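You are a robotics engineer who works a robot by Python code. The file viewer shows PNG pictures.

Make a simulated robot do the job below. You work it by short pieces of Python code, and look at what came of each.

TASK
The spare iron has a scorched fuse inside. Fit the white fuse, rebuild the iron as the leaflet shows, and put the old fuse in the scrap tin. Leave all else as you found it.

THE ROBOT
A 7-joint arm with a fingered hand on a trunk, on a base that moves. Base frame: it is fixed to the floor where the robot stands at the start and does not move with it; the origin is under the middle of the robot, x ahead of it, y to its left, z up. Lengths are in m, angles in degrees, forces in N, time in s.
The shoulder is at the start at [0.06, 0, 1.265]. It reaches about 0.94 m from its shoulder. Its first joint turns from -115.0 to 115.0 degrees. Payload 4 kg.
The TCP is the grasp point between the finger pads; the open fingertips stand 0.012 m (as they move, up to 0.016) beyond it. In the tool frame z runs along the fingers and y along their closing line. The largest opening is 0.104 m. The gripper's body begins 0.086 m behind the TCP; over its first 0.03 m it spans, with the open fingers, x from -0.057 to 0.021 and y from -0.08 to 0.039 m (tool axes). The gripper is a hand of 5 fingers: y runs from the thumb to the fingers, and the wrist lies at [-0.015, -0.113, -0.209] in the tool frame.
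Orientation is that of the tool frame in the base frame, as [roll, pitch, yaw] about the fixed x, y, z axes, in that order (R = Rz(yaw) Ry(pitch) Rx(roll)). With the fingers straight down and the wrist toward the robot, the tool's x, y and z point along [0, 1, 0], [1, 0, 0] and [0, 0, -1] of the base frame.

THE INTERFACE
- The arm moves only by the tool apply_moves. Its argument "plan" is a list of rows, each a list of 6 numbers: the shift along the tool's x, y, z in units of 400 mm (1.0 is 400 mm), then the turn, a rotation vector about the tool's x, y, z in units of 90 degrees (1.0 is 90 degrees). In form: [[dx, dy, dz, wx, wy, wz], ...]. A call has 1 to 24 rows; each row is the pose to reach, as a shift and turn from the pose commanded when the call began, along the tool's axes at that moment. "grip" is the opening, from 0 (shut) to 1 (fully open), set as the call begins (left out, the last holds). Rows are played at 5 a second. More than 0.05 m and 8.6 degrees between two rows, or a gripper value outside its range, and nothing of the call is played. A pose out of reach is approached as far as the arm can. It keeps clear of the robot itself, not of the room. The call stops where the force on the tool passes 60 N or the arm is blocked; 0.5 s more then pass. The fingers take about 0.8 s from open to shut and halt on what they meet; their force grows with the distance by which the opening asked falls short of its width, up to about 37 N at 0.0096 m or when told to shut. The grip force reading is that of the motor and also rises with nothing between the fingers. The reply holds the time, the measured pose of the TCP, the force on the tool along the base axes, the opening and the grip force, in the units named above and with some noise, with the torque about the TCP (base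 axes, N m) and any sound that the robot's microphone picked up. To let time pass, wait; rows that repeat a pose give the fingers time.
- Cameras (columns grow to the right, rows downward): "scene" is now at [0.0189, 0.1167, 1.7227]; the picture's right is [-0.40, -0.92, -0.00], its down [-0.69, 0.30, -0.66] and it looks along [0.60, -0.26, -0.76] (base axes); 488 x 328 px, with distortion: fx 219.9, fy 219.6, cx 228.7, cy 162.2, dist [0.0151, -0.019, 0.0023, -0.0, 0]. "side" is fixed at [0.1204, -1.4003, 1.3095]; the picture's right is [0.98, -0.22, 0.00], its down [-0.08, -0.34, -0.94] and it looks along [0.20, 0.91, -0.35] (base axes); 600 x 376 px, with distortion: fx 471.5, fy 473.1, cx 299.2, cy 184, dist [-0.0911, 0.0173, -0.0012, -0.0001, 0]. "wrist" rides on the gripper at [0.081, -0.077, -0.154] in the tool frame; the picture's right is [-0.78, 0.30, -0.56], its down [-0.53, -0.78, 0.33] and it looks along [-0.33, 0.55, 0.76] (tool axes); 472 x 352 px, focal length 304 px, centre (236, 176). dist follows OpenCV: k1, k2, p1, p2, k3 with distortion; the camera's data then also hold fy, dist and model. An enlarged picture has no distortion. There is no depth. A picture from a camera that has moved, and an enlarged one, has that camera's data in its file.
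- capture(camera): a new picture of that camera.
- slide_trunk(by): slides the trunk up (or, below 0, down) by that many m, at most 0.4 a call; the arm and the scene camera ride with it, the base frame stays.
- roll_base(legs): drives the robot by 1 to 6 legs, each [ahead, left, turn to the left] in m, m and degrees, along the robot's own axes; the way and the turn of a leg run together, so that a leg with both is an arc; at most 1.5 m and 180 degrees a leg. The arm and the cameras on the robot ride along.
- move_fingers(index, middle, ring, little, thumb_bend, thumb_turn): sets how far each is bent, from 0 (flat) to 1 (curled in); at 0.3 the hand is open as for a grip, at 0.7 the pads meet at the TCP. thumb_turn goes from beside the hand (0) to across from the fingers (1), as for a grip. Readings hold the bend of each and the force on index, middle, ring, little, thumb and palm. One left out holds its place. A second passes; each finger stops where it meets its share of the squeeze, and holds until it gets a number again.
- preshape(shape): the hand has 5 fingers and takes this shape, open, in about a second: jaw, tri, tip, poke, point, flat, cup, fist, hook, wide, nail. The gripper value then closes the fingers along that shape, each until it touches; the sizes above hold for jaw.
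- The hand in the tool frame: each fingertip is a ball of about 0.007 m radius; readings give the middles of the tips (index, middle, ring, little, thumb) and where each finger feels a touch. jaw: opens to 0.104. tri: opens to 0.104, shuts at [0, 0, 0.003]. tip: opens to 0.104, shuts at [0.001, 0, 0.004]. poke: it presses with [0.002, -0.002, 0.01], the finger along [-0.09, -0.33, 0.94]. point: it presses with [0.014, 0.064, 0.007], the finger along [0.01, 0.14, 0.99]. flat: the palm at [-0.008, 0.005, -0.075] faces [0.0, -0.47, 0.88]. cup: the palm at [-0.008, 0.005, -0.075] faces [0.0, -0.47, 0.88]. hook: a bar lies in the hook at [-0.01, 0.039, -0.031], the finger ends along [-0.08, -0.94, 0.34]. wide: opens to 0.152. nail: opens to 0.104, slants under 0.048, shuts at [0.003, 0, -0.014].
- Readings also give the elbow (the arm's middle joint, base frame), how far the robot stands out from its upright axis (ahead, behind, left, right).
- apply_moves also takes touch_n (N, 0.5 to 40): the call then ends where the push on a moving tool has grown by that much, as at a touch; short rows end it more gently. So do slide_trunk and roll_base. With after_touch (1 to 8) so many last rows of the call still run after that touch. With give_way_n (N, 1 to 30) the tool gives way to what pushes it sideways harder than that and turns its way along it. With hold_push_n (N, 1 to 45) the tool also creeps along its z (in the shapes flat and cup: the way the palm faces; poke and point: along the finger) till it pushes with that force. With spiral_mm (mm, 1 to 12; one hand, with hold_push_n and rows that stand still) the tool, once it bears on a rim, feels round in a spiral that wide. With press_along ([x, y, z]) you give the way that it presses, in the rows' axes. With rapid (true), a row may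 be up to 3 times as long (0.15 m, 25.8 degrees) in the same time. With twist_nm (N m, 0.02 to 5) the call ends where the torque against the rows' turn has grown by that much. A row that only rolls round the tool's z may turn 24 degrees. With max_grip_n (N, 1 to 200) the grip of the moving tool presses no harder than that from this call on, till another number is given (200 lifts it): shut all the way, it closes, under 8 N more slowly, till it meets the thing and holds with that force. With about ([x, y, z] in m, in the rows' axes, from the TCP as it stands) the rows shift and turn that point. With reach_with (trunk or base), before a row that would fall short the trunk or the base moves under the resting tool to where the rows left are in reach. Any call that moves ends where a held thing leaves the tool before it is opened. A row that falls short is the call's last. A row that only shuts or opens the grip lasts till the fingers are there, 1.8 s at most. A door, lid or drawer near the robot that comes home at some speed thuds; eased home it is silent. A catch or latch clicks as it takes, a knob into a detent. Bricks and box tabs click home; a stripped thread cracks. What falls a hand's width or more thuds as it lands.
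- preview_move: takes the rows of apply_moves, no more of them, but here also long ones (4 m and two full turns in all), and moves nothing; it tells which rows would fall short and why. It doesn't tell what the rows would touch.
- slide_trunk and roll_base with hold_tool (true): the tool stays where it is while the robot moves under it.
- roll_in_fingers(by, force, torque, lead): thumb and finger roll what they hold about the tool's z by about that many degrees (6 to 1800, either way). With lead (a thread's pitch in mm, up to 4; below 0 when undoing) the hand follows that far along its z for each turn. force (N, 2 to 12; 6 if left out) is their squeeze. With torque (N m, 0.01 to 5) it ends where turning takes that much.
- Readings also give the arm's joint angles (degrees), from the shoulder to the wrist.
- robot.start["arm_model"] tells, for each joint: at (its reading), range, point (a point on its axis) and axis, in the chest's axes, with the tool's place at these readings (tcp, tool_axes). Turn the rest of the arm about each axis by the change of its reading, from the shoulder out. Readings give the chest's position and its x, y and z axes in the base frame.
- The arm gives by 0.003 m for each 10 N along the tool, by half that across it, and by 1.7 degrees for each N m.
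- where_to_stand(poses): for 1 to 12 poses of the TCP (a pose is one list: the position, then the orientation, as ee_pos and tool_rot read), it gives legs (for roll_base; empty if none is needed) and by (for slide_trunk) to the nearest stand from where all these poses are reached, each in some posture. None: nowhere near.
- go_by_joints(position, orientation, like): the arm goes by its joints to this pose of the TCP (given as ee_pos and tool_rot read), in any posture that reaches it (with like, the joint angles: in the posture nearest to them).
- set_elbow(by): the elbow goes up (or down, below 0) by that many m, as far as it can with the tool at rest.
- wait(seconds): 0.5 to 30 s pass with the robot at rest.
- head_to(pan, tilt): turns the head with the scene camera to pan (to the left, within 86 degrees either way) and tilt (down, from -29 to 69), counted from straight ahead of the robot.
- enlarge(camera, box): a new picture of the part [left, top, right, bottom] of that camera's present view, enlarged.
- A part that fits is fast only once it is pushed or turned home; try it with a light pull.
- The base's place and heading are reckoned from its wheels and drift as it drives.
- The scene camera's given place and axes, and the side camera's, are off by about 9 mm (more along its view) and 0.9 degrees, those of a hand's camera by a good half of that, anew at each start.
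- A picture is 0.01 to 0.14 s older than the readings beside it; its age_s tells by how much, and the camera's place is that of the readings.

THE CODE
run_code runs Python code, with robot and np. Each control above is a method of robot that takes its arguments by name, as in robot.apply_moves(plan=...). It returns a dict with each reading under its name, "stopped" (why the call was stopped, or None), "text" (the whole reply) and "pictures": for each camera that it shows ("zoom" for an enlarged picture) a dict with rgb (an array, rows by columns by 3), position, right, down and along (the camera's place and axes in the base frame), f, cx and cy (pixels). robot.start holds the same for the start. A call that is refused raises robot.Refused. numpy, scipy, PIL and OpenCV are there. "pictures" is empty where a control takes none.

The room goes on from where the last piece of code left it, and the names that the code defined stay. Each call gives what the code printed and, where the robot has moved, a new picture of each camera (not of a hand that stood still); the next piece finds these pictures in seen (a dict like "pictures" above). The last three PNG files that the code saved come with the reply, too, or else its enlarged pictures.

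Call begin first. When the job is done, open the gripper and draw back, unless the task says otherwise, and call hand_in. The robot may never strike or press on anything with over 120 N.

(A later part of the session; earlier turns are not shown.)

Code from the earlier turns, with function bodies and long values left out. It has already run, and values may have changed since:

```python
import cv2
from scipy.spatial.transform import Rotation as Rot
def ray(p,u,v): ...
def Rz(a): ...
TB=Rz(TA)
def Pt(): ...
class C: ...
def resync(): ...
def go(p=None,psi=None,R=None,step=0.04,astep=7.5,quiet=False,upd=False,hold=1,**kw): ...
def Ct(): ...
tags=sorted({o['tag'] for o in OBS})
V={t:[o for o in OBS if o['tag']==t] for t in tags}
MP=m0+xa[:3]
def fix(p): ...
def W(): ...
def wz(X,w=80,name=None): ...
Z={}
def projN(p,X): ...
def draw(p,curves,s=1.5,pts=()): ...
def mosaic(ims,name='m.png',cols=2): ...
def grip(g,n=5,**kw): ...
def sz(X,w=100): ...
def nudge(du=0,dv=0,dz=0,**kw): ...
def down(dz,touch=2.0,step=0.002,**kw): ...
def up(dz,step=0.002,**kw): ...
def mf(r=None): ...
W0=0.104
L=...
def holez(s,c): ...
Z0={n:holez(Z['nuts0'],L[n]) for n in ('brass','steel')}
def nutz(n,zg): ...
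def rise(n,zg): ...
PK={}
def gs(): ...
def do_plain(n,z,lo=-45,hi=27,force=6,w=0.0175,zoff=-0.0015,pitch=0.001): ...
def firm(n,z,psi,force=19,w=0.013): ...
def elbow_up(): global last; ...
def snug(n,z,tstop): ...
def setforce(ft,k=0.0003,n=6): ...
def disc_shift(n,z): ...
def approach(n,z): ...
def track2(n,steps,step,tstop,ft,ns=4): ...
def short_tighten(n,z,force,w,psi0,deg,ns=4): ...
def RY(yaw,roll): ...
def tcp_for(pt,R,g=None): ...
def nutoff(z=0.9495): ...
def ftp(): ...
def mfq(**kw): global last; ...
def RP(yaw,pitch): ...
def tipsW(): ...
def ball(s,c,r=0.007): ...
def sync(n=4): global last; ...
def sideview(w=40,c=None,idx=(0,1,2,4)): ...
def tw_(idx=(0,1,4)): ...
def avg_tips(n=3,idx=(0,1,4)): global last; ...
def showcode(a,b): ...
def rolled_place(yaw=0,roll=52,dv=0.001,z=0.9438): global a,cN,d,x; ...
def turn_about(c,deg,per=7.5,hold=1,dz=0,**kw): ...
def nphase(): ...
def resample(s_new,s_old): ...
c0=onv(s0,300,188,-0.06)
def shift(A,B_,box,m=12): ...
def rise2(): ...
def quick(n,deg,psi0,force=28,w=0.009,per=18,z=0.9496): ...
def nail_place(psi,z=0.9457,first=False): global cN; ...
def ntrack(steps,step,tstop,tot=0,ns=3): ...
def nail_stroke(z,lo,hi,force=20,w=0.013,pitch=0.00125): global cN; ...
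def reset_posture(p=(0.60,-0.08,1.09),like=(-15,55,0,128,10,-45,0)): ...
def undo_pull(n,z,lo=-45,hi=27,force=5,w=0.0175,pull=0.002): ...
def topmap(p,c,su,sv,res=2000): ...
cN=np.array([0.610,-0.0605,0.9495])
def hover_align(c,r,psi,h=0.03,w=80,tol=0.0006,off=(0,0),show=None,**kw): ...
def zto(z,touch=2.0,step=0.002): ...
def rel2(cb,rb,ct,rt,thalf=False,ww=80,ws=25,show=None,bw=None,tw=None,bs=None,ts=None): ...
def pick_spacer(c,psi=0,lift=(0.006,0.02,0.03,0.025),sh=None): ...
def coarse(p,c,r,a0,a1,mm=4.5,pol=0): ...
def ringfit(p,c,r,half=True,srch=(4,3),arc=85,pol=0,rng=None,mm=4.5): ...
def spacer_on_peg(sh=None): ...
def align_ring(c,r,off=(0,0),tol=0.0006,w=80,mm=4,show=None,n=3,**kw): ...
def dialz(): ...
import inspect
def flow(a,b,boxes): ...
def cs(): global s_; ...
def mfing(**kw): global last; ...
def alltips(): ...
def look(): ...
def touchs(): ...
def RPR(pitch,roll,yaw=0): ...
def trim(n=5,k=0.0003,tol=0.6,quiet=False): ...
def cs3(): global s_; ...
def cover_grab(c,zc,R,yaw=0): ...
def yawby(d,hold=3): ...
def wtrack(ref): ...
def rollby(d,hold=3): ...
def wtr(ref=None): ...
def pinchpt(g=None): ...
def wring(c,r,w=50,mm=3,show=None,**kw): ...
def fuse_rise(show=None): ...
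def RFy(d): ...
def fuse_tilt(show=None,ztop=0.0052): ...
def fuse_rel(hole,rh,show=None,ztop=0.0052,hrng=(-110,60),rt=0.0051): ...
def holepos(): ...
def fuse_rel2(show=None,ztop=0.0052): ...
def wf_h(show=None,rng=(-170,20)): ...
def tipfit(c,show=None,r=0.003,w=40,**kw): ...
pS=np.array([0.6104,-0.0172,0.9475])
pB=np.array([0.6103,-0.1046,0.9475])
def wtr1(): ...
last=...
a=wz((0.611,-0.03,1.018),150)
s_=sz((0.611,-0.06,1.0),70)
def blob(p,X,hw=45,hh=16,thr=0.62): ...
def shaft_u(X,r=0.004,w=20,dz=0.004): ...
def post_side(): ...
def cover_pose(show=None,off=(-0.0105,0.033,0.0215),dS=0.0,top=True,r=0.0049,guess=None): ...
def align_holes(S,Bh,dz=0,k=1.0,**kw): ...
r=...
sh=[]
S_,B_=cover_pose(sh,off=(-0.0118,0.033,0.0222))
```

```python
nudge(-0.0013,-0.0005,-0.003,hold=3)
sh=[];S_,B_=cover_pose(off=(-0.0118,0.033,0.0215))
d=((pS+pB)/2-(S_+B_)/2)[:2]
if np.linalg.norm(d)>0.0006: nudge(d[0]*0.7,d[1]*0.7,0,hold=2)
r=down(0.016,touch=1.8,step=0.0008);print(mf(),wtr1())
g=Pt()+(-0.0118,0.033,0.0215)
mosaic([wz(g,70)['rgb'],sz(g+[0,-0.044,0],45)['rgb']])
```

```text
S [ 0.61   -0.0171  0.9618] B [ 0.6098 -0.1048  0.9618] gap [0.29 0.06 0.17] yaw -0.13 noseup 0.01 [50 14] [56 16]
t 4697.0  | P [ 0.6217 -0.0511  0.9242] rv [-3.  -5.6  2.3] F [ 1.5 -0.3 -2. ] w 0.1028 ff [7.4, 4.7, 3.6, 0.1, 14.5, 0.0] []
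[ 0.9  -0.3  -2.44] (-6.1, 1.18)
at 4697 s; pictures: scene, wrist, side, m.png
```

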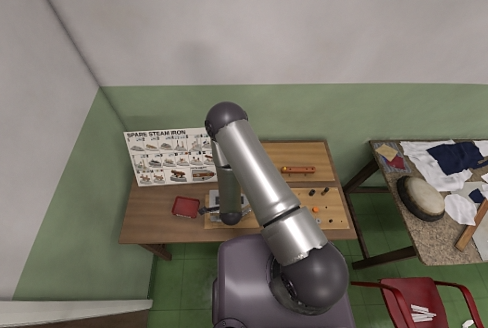

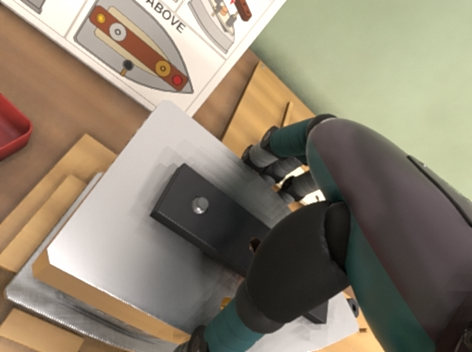

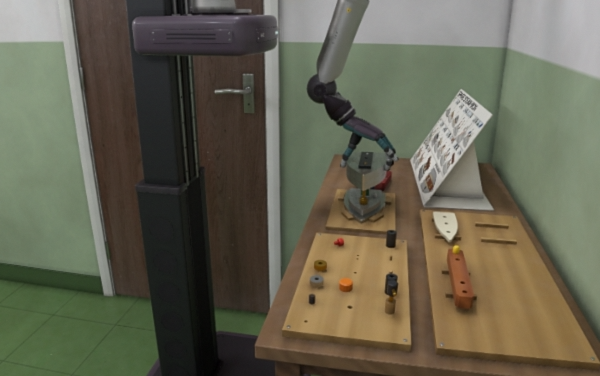

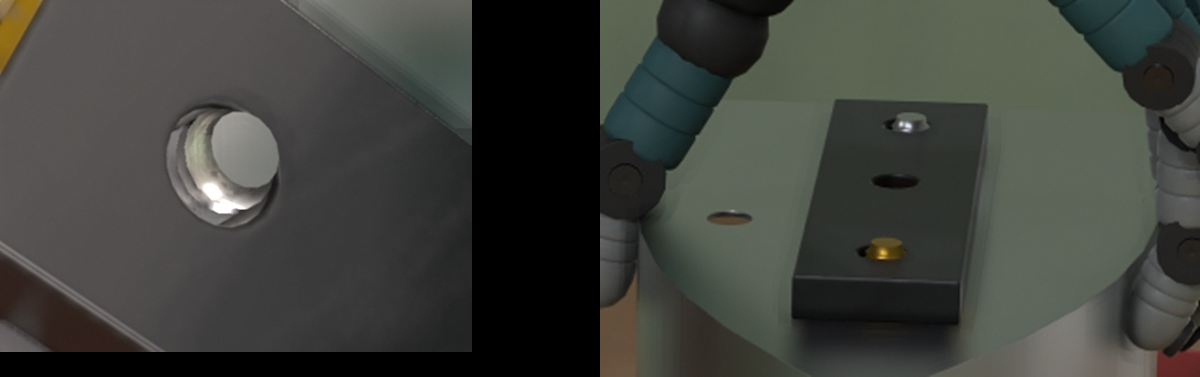

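```python
nudge(0.0006,0,0,hold=2)
for dz in (0.015,0.015,0.012,0.012,0.008):
    r=down(dz,touch=2.0,step=0.0012)
    if r['stopped']: break
    trim(n=2,k=0.0003,tol=0.9,quiet=True)
print(mf(),wtr1(),last['finger forces'])
g=Pt()+(-0.0118,0.033,0.0215)
mosaic([wz(g,120)['rgb'],sz((0.611,-0.08,0.88),110)['rgb']])
```

```text
t 4701.0  | P [ 0.6242 -0.0505  0.911 ] rv [-3.  -5.5  2.3] F [-0.3 -0.9 -1.6] w 0.1028 ff [7.2, 4.5, 3.3, 0.0, 14.8, 0.0] []
t 4704.2  | P [ 0.6235 -0.0518  0.896 ] rv [-3.  -5.5  2.3] F [-0.1 -0.2 -3.5] w 0.1028 ff [7.2, 4.6, 3.3, 0.0, 14.7, 0.0] []
t 4707.0  | P [ 0.6225 -0.0507  0.8824] rv [-3.  -5.5  2.3] F [ 0.3  0.4 -3.4] w 0.1028 ff [7.2, 4.5, 3.2, 0.1, 14.8, 0.0] []
t 4709.8  | P [ 0.6225 -0.0522  0.8699] rv [-3.  -5.6  2.3] F [-0.4  1.  -3.3] w 0.1028 ff [7.1, 4.5, 3.1, 0.1, 14.7, 0.0] []
t 4711.8  | P [ 0.6221 -0.0518  0.8618] rv [-3.  -5.5  2.3] F [ 0.4 -0.  -2. ] w 0.1028 ff [7.4, 4.6, 3.4, 0.0, 14.2, 0.0] []
[ 0.75 -0.32 -2.61] (-6.09, 0.67) [7.4, 4.6, 3.4, 0.0, 14.2, 0.0]
at 4712 s; pictures: scene, wrist, side, m.png
```

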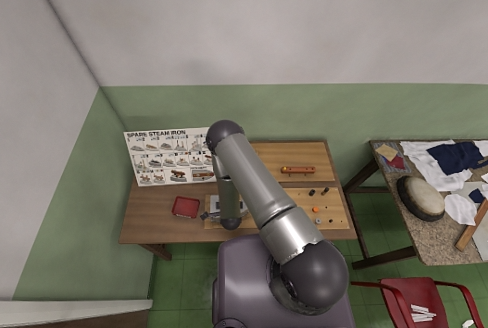

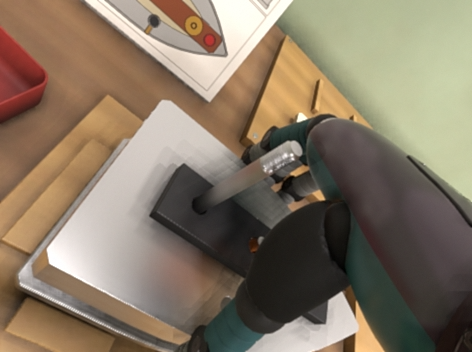

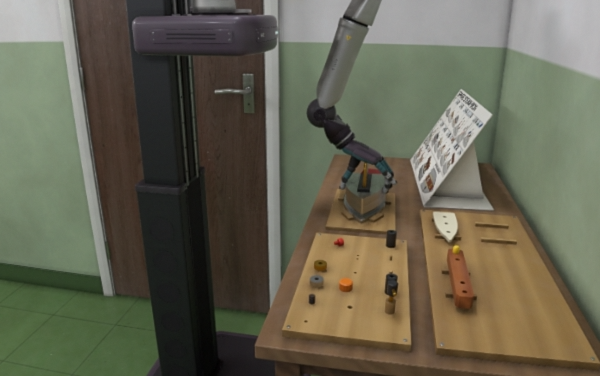

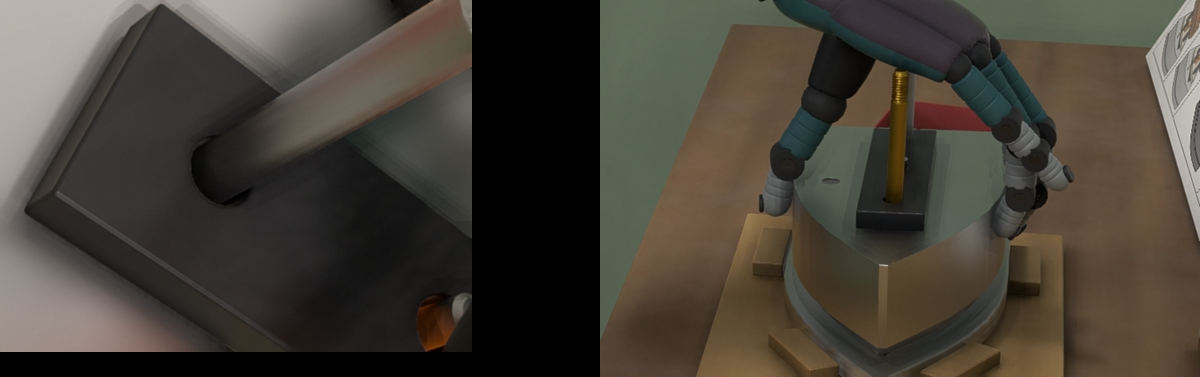

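```python
nudge(0.0003,0.0003,0,hold=1)
for k in range(10):
    nudge(0,0,-0.002 if k<5 else -0.001,step=0.001,hold=3);print(Pt(),mf(),last['finger forces'])
    if mf()[2]>-0.5 or last['finger forces'][5]>2: break
mosaic([W()['rgb'],sz((0.611,-0.08,0.87),110)['rgb']])
```

```text
[ 0.6229 -0.0522  0.8616] [-0.14 -0.09 -2.57] [7.1, 4.4, 3.3, 0.1, 14.7, 0.0]
[ 0.6233 -0.0523  0.8594] [ 0.16  0.29 -2.76] [7.1, 4.3, 3.2, 0.1, 14.6, 0.0]
[ 0.6223 -0.0517  0.8581] [-0.02  0.11 -2.7 ] [7.0, 4.3, 3.2, 0.0, 14.6, 0.0]
[ 0.6233 -0.0523  0.8541] [ 0.04  0.22 -2.61] [7.1, 4.5, 3.2, 0.1, 14.6, 0.1]
[ 0.6217 -0.0511  0.8531] [-0.18  0.01 -2.39] [7.2, 4.4, 3.2, 0.1, 14.6, 0.6]
[ 0.6227 -0.052   0.8518] [-0.16  0.12 -2.66] [7.1, 4.5, 3.2, 0.1, 14.6, 0.3]
[ 0.6227 -0.0521  0.8513] [ 0.04 -0.06 -2.54] [7.2, 4.5, 3.2, 0.1, 14.6, 0.3]
[ 0.6232 -0.0508  0.8506] [ 0.37  0.32 -1.81] [7.2, 4.5, 3.2, 0.0, 14.7, 0.4]
[ 0.6237 -0.0515  0.8502] [-0.86  0.75 -0.37] [7.0, 4.4, 3.1, 0.0, 15.9, 0.3]
at 4721 s; pictures: scene, wrist, side, m.png
```

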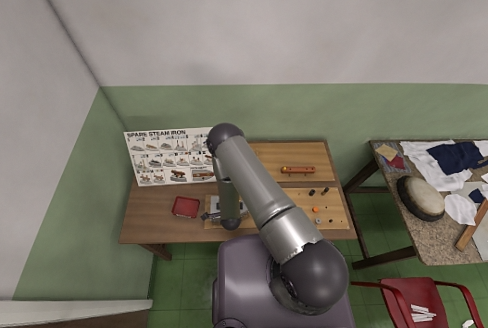

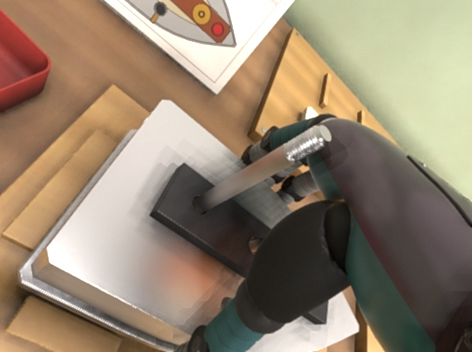

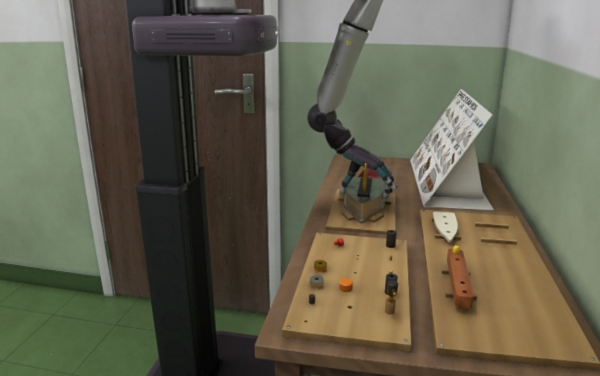

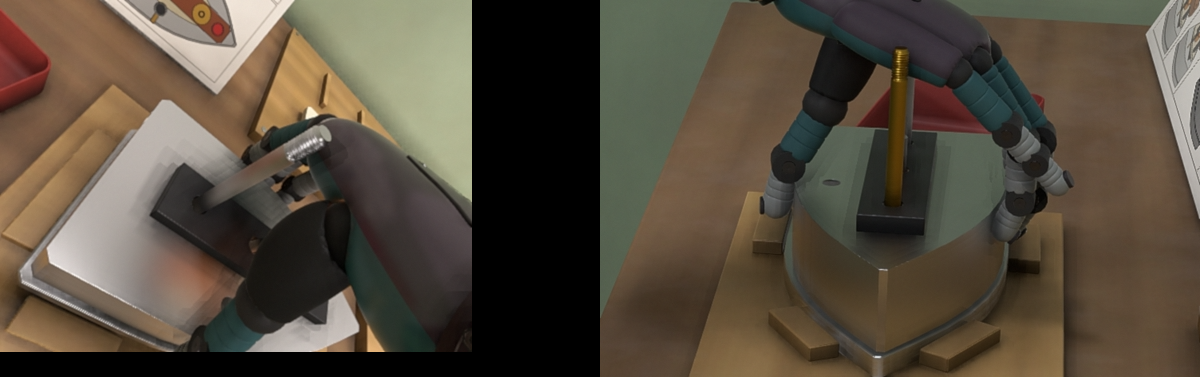

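```python
nudge(-0.001,0.0003,0,hold=1)
mfing(index=0.385,middle=0.395,ring=0.42)
nudge(-0.0015,0.0005,0,hold=1)
mfing(index=0.25,middle=0.25,ring=0.25)
nudge(-0.0035,0.001,0,step=0.0015,hold=3);print(mf(),last['finger forces'])
up(0.025,step=0.002,touch_n=3);print(mf(),last['finger forces'])
up(0.05,step=0.005,touch_n=3);up(0.07,step=0.01)
s_=sz((0.611,-0.06,0.866),100);A=Z['cover_home_side']['rgb']
print([shift(A,s_['rgb'],b) for b in ((270,272,300,305),(248,215,340,255),(212,183,240,202),(290,35,315,90),(150,320,220,370))])
mosaic([A,s_['rgb']])
```

```text
[ 0.29 -0.18  0.03] [0.1, 0.0, 0.0, 0.1, 0.1, 0.1]
[0.16 0.11 0.15] [0.0, 0.1, 0.0, 0.1, 0.1, 0.0]
[(np.float64(-1.63), np.float64(-1.37), 0.97), (np.float64(-0.59), np.float64(-1.12), 0.97), (np.float64(0.36), np.float64(-1.12), 0.98), (np.float64(-0.67), np.float64(0.0), 0.94), (np.float64(0.22), np.float64(-0.23), 0.99)]
at 4735 s; pictures: scene, wrist, side, m.png
```

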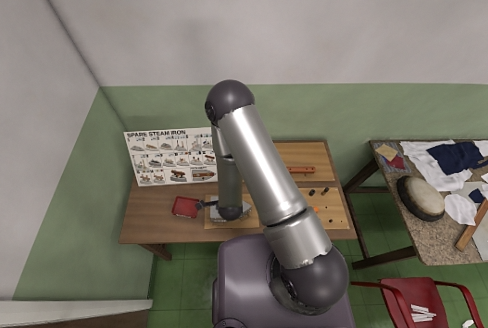

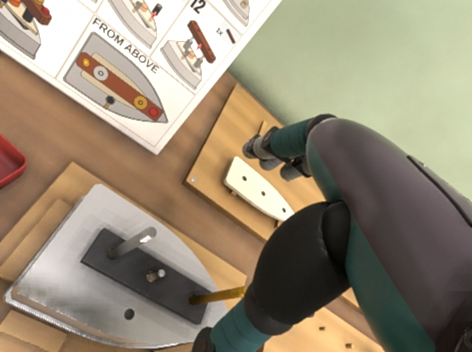

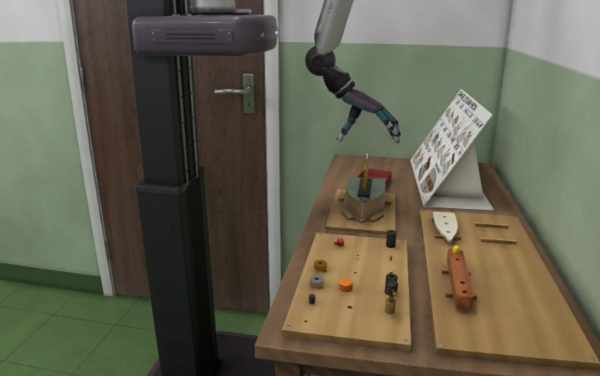

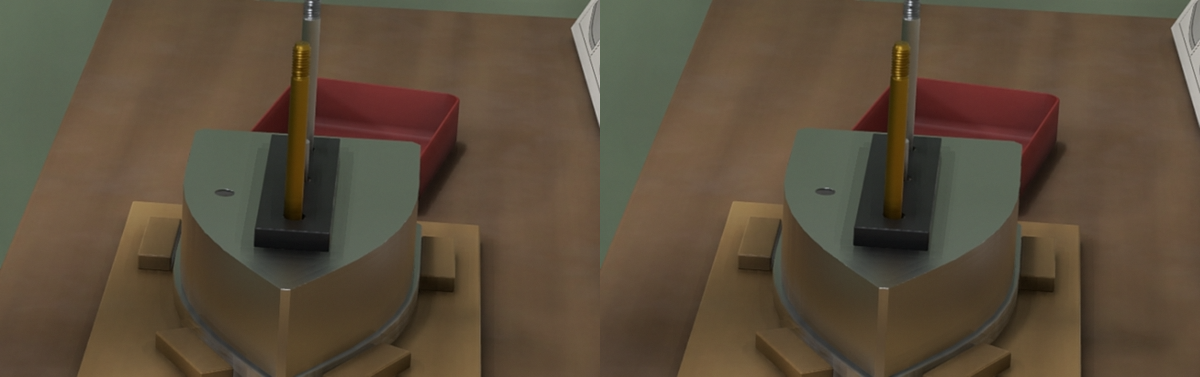

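```python
last=robot.preshape(shape='tri');resync();grip(0.066/W0,n=4,max_grip_n=6)
go((0.611,-0.045,1.0),0,step=0.01,upd=True,hold=3)
a=wz((0.611,-0.06,0.87),260)
m0=topmap(Z['cover_home'],(0.611,-0.055,0.861),0.12,0.19,res=4500);m1=topmap(a,(0.611,-0.055,0.861),0.12,0.19,res=4500)
for nm,b in (('valvehole',(375,390,450,450)),('barheel',(140,170,200,350)),('posttip',(290,70,380,160)),('jig',(0,170,18,420)),('heel edge',(25,40,80,110))):
    print(nm,shift(m0,m1,b,m=14))
mosaic([m0,m1])
```

```text
t 4738.9  | P [ 0.6113 -0.0453  1.0011] rv [-0.1 -0.2  0. ] F [-0.5 -0.   0.3] w 0.0672 ff [0.0, 0.1, 0.1, 0.0, 0.1, 0.0] []
valvehole (np.float64(-9.51), np.float64(-0.56), 0.95)
barheel (np.float64(-8.83), np.float64(-2.59), 0.98)
posttip (np.float64(-2.27), np.float64(3.69), 0.97)
jig (np.float64(-0.58), np.float64(-0.2), 0.72)
heel edge (np.float64(-7.41), np.float64(-3.11), 0.92)
at 4739 s; pictures: scene, wrist, side, m.png
```

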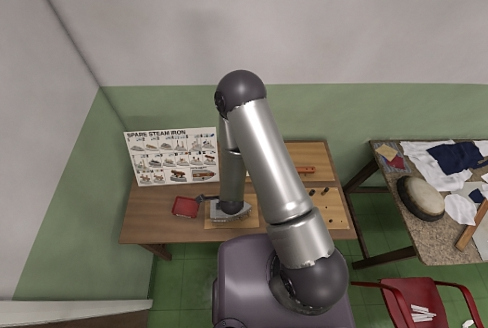

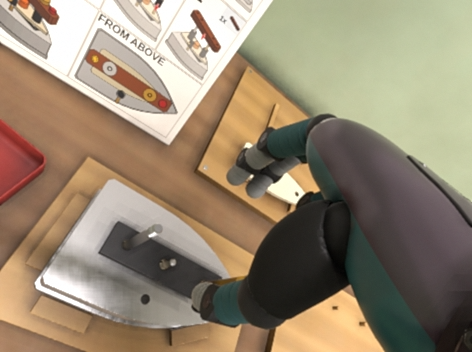

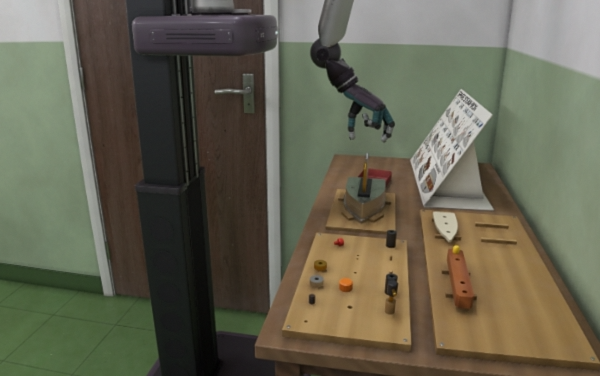

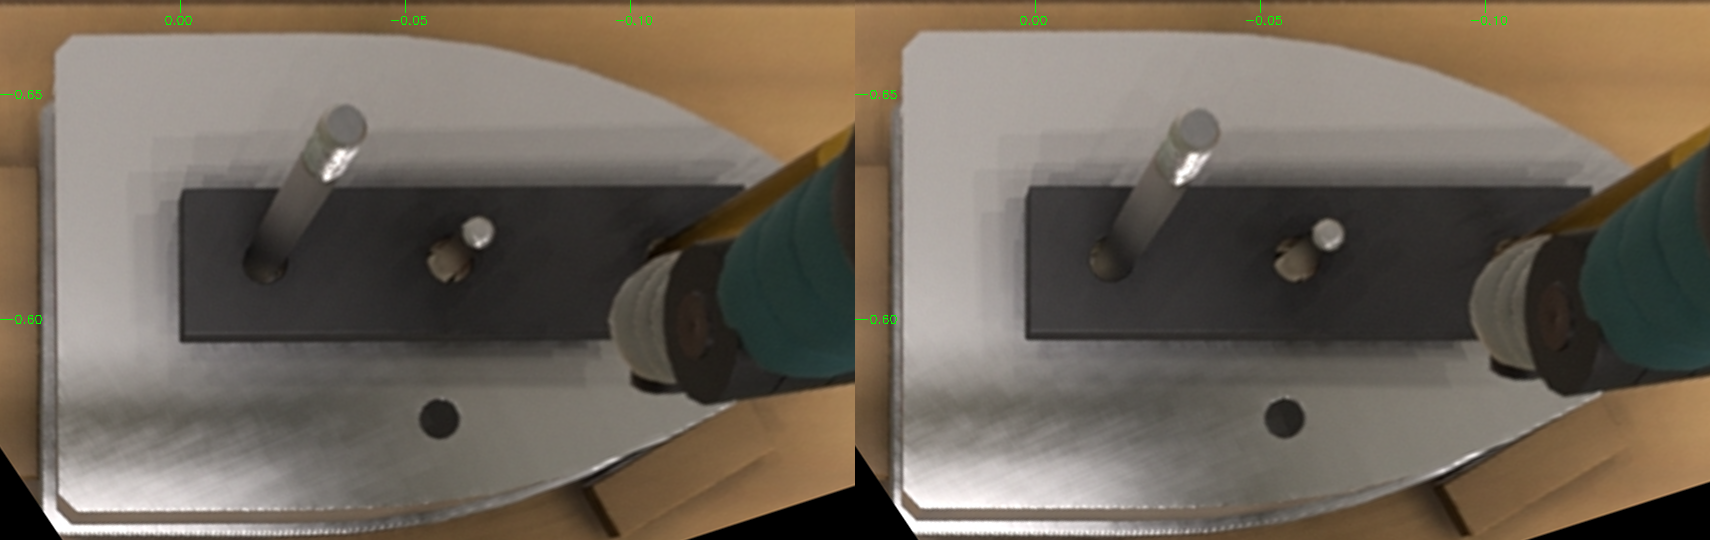

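```python
print(PK['plate'],PK['plate_home'])
go((0.70,-0.14,1.0),0,step=0.02,quiet=True)
go((0.815,-0.205,0.98),0,step=0.02,upd=True,quiet=True)
go((0.815,-0.205,0.91),0,step=0.012,upd=True,hold=3)
sh=[]
hS=tipfit((0.8145,-0.134,0.829),sh,r=0.0047);hM=tipfit((0.8145,-0.1745,0.829),sh,r=0.0047);hB=tipfit((0.8145,-0.2217,0.829),sh,r=0.0047)
yw=-np.degrees(np.arctan2(hS[0]-hB[0],hS[1]-hB[1]));print(hS,hM,hB,yw,np.linalg.norm(hS-hB),np.linalg.norm(hS-hM))
sh.append(W()['rgb']);mosaic(sh)
```

```text
[ 0.8155 -0.1591  0.8334] [ 0.611  -0.0412  0.8778]
t 4744.5  | P [ 0.8152 -0.207   0.9106] rv [-0.1 -0.2  0. ] F [-0.5 -0.5  0. ] w 0.0672 ff [0.0, 0.1, 0.0, 0.0, 0.0, 0.1] []
Traceback (most recent call last):
  File "code284", line 7, in tipfit
    a=wz(c,w);x,_,cu=ringfit(a,c,r,half=False,mm=4,**kw)
  File "code29", line 19, in wz
    u,v=proj(W(),X);h=w*352/472
             ~^^
  File "code29", line 16, in W
    def W(): return fix(snap('tmp'))
                    ~~~^^^^^^^^^^^^^
  File "code29", line 8, in fix
    tcp=(p['tcp']+np.array(p['position'])-R@m0)/2
                                          ~^~~
ValueError: matmul: Input operand 1 has a mismatch in its core dimension 0, with gufunc signature (n?,k),(k,m?)->(n?,m?) (size 855 is different from 3)
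at 4745 s; pictures: scene, wrist, side
```

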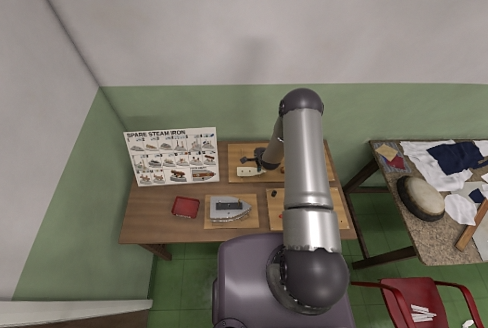

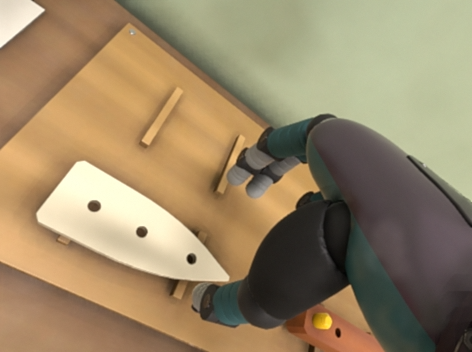

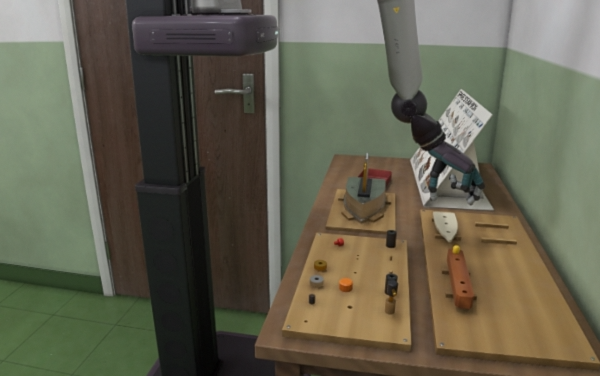

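```python
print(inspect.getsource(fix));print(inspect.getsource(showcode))
import linecache,re,types,dis
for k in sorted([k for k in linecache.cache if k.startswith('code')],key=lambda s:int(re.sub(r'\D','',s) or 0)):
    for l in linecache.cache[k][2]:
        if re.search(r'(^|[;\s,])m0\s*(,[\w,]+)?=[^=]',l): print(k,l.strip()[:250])
used={}
def gl(co):
    s={i.argval for i in dis.get_instructions(co) if i.opname=='LOAD_GLOBAL'}
    for c_ in co.co_consts:
        if isinstance(c_,types.CodeType): s|=gl(c_)
    return s
for n_,f_ in list(globals().items()):
    if isinstance(f_,types.FunctionType) and f_.__code__.co_filename.startswith('code'):
        for g_ in gl(f_.__code__):
            if g_ in globals() and not callable(globals()[g_]) and not isinstance(globals()[g_],types.ModuleType): used.setdefault(g_,[]).append(n_)
for g_,v_ in used.items(): print(g_,type(globals()[g_]).__name__,getattr(globals()[g_],'shape',''),v_[:6])
```

```text
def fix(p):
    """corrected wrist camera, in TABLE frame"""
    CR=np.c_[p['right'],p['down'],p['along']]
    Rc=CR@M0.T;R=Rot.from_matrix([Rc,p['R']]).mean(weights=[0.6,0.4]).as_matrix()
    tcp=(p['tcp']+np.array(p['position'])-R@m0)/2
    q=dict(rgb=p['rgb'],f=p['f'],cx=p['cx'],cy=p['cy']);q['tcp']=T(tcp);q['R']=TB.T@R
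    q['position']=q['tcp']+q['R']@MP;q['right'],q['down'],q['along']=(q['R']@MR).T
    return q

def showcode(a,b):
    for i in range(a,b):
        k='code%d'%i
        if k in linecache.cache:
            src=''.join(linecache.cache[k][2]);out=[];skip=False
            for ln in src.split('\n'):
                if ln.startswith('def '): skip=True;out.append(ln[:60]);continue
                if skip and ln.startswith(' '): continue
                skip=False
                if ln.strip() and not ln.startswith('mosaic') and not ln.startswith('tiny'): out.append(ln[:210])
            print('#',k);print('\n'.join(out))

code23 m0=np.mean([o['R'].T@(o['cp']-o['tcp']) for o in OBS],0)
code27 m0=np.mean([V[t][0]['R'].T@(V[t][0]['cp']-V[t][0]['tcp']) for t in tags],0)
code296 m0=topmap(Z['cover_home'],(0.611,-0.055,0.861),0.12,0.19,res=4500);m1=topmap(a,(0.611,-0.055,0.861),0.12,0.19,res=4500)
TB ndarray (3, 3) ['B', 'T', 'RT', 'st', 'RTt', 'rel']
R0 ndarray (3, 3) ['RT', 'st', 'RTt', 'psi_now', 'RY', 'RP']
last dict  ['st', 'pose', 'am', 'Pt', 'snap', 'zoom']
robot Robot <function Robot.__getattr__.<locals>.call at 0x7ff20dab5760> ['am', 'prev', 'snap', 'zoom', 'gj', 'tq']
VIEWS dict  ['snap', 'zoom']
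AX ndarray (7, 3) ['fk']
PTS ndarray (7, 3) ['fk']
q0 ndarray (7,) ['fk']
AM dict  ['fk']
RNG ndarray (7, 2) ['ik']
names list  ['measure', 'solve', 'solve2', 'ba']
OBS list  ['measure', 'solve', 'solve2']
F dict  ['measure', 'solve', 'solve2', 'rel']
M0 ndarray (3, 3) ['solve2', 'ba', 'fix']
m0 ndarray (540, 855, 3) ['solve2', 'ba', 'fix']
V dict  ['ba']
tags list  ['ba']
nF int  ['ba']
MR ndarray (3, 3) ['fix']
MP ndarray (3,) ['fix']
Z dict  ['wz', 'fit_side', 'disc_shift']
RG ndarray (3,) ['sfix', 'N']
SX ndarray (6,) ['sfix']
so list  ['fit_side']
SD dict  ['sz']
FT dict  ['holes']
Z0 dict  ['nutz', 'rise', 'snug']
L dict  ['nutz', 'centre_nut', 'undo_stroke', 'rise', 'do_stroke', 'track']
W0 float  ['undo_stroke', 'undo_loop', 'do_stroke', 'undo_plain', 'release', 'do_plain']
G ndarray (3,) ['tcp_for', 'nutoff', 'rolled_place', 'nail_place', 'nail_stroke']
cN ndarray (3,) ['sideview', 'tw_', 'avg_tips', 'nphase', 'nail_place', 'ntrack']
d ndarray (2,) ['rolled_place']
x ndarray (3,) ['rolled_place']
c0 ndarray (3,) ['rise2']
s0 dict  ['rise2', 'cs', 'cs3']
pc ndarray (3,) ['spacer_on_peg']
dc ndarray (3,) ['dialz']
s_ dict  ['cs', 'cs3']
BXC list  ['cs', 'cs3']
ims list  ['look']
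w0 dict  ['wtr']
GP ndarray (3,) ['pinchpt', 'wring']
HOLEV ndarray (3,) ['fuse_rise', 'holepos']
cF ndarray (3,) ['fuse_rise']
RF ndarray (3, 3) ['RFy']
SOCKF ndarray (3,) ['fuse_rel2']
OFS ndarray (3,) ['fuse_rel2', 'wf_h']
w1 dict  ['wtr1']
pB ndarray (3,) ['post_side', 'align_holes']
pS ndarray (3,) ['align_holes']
at 4745 s; pictures: none, as the robot has not moved
```

```python
m0=np.mean([V[t][0]['R'].T@(V[t][0]['cp']-V[t][0]['tcp']) for t in tags],0);print(m0,MP)
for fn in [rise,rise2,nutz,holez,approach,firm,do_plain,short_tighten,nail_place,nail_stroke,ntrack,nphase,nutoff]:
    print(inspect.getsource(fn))
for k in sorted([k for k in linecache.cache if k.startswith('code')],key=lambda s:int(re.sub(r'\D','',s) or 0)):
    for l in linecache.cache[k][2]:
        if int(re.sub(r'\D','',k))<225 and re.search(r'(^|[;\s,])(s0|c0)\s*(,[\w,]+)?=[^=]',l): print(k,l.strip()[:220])
print(Z0.keys(),L,c0,cN)
```

```text
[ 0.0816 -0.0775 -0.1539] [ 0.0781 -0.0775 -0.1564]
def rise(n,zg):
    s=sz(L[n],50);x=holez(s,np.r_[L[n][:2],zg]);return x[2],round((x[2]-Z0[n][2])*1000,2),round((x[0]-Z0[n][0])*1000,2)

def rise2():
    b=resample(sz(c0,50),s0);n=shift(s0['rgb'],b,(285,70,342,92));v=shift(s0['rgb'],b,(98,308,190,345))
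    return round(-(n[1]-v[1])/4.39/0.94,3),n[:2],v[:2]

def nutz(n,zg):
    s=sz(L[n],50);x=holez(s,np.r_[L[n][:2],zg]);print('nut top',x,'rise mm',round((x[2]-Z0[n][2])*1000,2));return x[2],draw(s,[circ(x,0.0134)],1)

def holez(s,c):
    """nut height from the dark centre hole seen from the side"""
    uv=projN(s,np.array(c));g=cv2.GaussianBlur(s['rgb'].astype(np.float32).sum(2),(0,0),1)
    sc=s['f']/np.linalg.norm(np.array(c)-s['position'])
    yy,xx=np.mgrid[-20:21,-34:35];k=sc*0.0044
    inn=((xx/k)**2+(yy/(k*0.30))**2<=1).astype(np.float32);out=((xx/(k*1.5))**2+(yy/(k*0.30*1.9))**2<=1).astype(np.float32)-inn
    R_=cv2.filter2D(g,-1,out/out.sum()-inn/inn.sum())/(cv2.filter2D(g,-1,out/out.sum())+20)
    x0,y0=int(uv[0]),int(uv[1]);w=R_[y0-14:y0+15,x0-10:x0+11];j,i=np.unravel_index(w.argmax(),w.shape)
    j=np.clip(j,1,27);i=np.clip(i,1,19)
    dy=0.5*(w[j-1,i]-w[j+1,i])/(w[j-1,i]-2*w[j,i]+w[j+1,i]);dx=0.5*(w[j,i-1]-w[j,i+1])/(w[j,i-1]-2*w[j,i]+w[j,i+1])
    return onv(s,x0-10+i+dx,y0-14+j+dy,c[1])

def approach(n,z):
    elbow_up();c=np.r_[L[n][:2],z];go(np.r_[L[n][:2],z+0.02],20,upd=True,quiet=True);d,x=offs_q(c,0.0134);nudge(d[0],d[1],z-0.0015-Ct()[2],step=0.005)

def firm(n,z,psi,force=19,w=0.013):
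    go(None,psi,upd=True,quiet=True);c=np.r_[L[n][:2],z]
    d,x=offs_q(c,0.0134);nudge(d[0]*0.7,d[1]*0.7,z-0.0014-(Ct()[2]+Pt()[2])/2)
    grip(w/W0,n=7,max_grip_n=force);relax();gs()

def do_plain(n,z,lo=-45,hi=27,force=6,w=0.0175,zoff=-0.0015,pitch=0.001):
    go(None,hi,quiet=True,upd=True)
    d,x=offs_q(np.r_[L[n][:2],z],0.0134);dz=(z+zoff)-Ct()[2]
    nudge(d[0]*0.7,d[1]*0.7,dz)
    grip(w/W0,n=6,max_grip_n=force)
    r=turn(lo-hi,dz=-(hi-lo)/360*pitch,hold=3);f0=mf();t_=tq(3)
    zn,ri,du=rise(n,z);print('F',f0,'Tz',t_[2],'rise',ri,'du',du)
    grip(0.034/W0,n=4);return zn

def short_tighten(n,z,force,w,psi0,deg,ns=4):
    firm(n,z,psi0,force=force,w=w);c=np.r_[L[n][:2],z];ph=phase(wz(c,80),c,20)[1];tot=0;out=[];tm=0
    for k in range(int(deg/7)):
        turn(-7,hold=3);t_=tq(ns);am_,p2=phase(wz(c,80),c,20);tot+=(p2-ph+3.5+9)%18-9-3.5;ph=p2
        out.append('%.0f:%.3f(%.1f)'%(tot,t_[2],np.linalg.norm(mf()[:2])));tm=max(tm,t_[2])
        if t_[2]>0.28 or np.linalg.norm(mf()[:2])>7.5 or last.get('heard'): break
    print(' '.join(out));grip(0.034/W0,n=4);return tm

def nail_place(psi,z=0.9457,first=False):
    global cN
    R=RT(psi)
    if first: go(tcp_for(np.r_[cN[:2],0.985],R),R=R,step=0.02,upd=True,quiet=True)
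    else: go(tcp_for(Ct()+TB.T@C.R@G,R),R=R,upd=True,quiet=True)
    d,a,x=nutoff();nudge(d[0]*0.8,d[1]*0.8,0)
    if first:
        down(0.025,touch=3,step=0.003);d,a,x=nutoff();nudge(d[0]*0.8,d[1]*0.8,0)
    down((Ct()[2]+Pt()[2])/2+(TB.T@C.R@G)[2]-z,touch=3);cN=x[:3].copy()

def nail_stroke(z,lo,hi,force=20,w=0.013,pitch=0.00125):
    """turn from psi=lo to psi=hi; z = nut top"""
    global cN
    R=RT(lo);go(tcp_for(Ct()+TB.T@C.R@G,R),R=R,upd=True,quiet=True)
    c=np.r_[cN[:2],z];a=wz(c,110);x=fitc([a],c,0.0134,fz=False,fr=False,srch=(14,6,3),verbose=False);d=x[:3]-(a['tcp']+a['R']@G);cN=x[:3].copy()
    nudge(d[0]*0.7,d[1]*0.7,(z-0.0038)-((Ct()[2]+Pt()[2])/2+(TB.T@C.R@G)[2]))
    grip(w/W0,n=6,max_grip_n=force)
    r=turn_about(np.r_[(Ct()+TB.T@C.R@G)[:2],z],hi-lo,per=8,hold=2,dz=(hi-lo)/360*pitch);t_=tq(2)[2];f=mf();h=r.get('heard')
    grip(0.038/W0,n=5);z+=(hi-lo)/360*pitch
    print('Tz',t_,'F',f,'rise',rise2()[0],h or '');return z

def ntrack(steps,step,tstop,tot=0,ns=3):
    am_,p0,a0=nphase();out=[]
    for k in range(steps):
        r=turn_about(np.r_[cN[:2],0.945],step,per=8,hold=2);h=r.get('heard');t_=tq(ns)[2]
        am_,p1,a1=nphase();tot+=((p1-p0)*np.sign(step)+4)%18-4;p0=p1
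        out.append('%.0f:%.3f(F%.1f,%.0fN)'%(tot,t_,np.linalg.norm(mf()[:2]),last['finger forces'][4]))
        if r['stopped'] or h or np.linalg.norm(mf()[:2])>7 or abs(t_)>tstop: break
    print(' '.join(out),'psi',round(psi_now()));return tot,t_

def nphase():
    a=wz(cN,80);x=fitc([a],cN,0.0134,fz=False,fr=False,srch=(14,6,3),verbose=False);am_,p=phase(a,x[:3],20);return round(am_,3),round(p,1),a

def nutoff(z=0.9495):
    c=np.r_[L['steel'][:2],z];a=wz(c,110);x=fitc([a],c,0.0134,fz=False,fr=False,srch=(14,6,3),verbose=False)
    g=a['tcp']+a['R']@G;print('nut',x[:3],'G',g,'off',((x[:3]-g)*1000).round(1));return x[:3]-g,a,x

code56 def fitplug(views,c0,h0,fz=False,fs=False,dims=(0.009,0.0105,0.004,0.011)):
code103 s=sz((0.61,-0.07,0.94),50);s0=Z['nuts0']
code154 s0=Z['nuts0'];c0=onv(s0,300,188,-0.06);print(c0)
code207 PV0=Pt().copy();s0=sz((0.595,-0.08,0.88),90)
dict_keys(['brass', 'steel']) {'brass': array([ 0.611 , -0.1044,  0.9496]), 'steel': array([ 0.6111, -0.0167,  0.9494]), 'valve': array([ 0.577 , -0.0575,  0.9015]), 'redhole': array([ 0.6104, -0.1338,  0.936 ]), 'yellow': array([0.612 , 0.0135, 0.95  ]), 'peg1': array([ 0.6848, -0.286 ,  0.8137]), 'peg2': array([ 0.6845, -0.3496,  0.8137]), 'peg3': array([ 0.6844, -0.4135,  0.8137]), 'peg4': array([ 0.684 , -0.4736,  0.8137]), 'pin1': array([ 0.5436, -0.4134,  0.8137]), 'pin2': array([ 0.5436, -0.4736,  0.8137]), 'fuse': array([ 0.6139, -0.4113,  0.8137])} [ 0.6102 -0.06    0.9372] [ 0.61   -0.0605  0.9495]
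at 4745 s; pictures: none, as the robot has not moved
```

```python
c00=c0.copy()
def rise2():
    ref=Z['nuts0'];b=resample(sz(c00,50),ref);n=shift(ref['rgb'],b,(285,70,342,92));v=shift(ref['rgb'],b,(98,308,190,345))
    return round(-(n[1]-v[1])/4.39/0.94,3),n[:2],v[:2]
sh=[]
hS=tipfit((0.8145,-0.134,0.829),sh,r=0.0047);hM=tipfit((0.8145,-0.1745,0.829),sh,r=0.0047);hB=tipfit((0.8145,-0.2217,0.829),sh,r=0.0047)
yw=-np.degrees(np.arctan2(hS[0]-hB[0],hS[1]-hB[1]));print(hS,hM,hB,yw,np.linalg.norm(hS-hB),np.linalg.norm(hS-hM))
mosaic(sh,cols=3)
```

```text
[ 0.8155 -0.1341  0.829 ] [ 0.8156 -0.1744  0.829 ] [ 0.8156 -0.2217  0.829 ] 0.016148255601981958 0.08756830224419229 0.04025428914463038
at 4745 s; pictures: m.png
```

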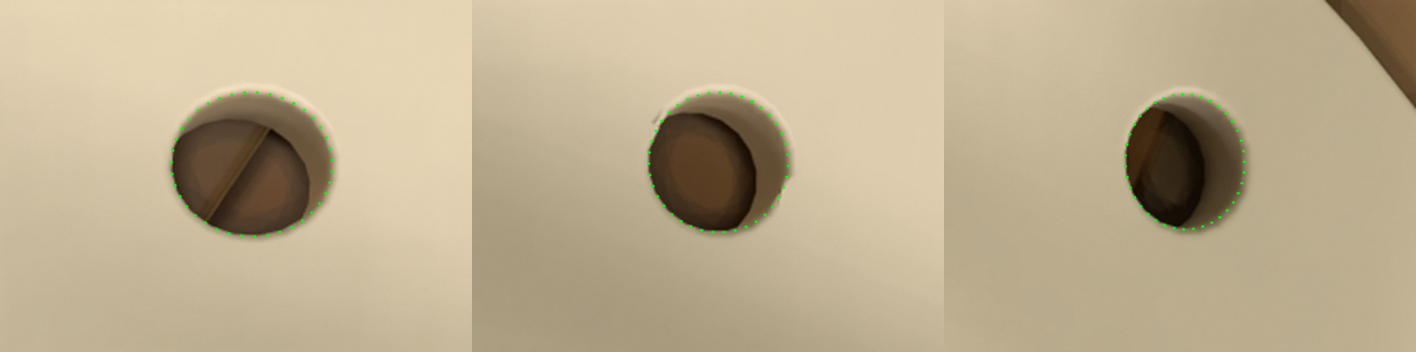

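```python
go((0.8156,-0.1641,0.86),0,step=0.012,upd=True,quiet=True)
r=zto(0.8305,step=0.002)
grip(0.057/W0,n=4,max_grip_n=5);grip(0.050/W0,n=5);gs()
grip(0.0465/W0,n=5,max_grip_n=7);gs();print(touchs())
r=up(0.006,step=0.001);print(mf())
r=up(0.05,step=0.006);gs()
if last['finger forces'][4]>3:
    go((0.80,-0.16,0.985),0,step=0.015,quiet=True)
    go((0.6104,-0.0472,0.985),0,step=0.016,quiet=True,upd=True)
    go((0.6104,-0.0472,0.964),0,step=0.005,upd=True,hold=3)
g=Pt()+(0,0.030,-0.0012)
mosaic([wz(g+[0,-0.02,0],150)['rgb'],sz(g+[0,-0.044,0],45)['rgb']])
```

```text
t 4750.2  | P [ 0.8153 -0.1644  0.8305] rv [-0.1 -0.2  0. ] F [ 0.1 -0.3  1.1] w 0.0672 ff [0.0, 0.1, 0.0, 0.0, 0.0, 0.0] []
w 0.0505 ff [1.1, 1.1, 0.0, 0.0, 2.3, 0.0] F [ 0.07  0.01 -0.04] [[8.8, 33.0, 4.6], [-8.9, 32.7, 3.9], [-0.1, -33.4, 3.2]]
w 0.0487 ff [3.2, 3.3, 0.1, 0.0, 6.7, 0.0] F [-0.03  0.16 -0.13] [[8.6, 31.6, 4.3], [-7.5, 32.0, 4.1], [0.8, -32.0, 2.6]]
['touch: [[0.0091, 0.0267, 0.0041], [-0.008, 0.0265, 0.0044], -, -, [0.0005, -0.0264, 0.0029]]']
[-0.41  0.12 -0.35]
w 0.0487 ff [3.3, 3.3, 0.0, 0.0, 6.6, 0.1] F [ 0.19 -0.07 -0.33] [[8.6, 31.6, 4.3], [-7.5, 32.0, 4.1], [0.8, -32.0, 2.6]]
t 4766.0  | P [ 0.6103 -0.0473  0.9633] rv [0.4 0.3 0.2] F [-0.1  0.8  0.1] w 0.0487 ff [3.3, 3.3, 0.0, 0.0, 6.5, 0.0] []
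at 4766 s; pictures: scene, wrist, side, m.png
```

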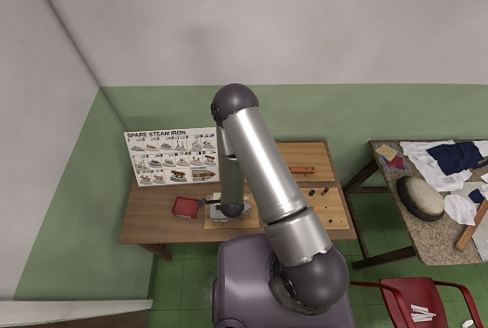

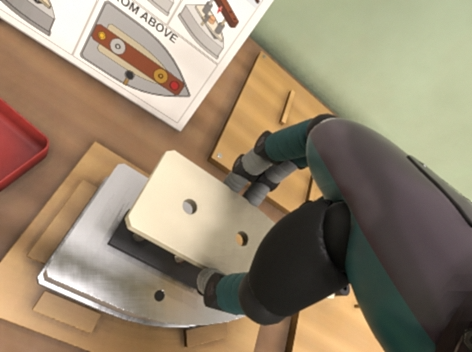

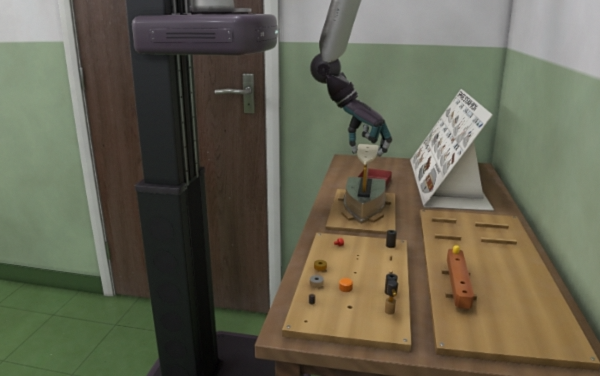

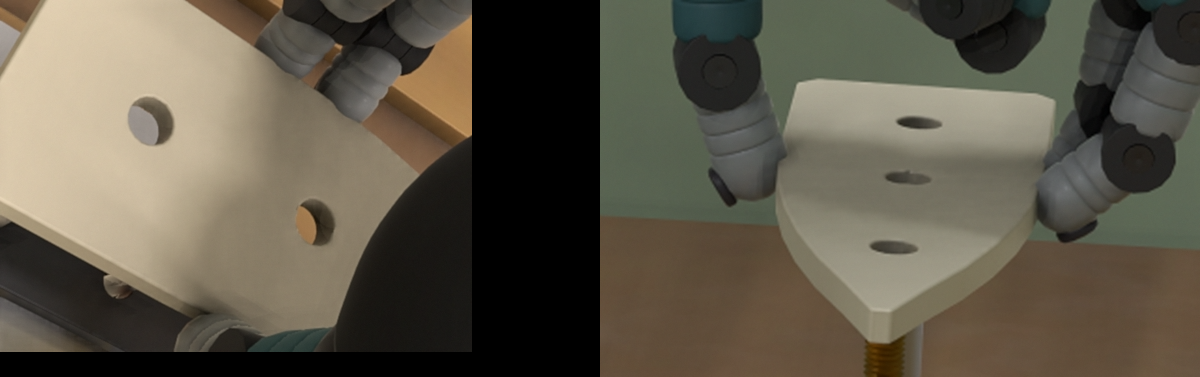

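```python
sh=[];S_,B_=cover_pose(sh,off=(0,0.030,-0.0012),r=0.0047)
if abs(S_[0]-pS[0])<0.003 and abs(B_[0]-pB[0])<0.004:
    align_holes(S_,B_,dz=-0.003,k=0.85,step=0.002,astep=0.8)
    S_,B_=cover_pose(sh,off=(0,0.030,-0.0012),r=0.0047)
mosaic(sh)
```

```text
S [ 0.6111 -0.017   0.963 ] B [ 0.6107 -0.1047  0.9625] gap [-0.99 -0.16 -0.43] yaw -0.30 noseup -0.32 [50 14] [55 15]
corr mm [-0.51 -0.08] yaw 0.2
S [ 0.6105 -0.0177  0.9602] B [ 0.6101 -0.1054  0.9598] gap [-0.11 -0.02 -0.05] yaw -0.31 noseup -0.29 [50 14] [54 16]
at 4767 s; pictures: scene, wrist, side, m.png
```

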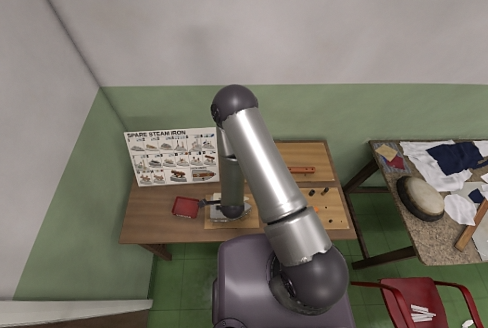

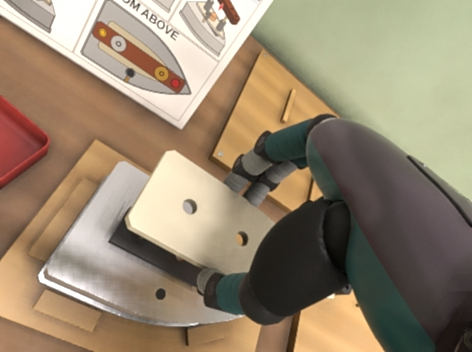

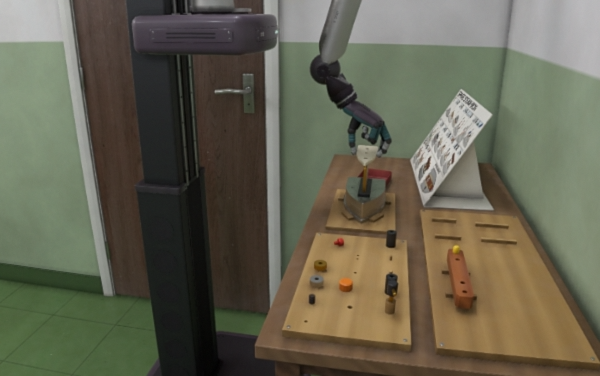

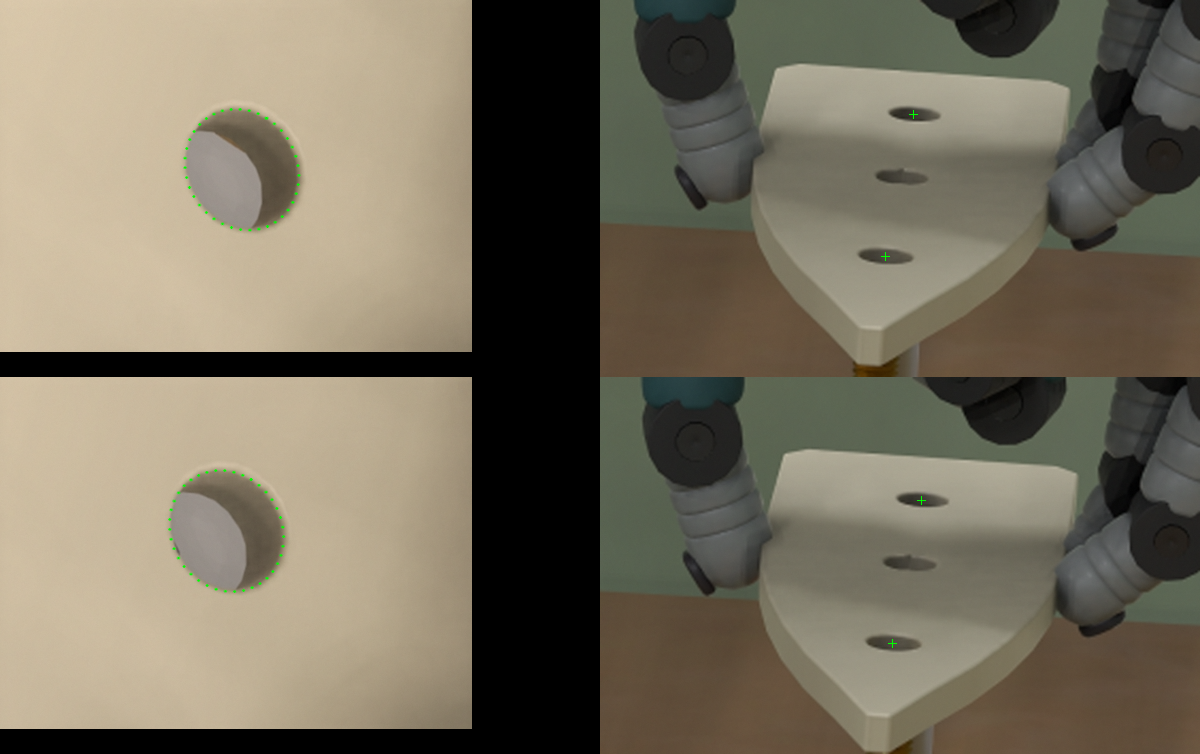

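```python
nudge(0.0001,0.0005,0,hold=2)
r=down(0.017,touch=1.8,step=0.0008);print(mf())
g=Pt()+(0,0.030,-0.0012);sh=[wz(g,70)['rgb'],sz(g+[0,-0.044,0],45)['rgb']]
if not r['stopped']:
    for dz in (0.02,0.02,0.012,0.011):
        r=down(dz,touch=2.0,step=0.0012)
        if r['stopped']: break
        trim(n=1,k=0.0003,tol=0.9,quiet=True)
g=Pt()+(0,0.030,-0.0012);sh+=[wz(g+[0,-0.02,0],150)['rgb'],sz(g+[0,-0.044,0],60)['rgb']]
mosaic(sh)
```

```text
t 4772.8  | P [ 0.6102 -0.0475  0.9453] rv [0.4 0.3 0.2] F [ 0.1  0.  -0.5] w 0.049 ff [3.2, 3.2, 0.0, 0.0, 6.5, 0.1] []
[ 0.44  0.24 -0.3 ]
t 4775.1 stopped in row 9: the force on the | P [ 0.6094 -0.0478  0.9379] rv [0.4 0.3 0.2] F [0.2 0.1 0.9] w 0.0486 ff [3.6, 3.5, 0.1, 0.1, 6.8, 0.1] []
at 4775 s; pictures: scene, wrist, side, m.png
```

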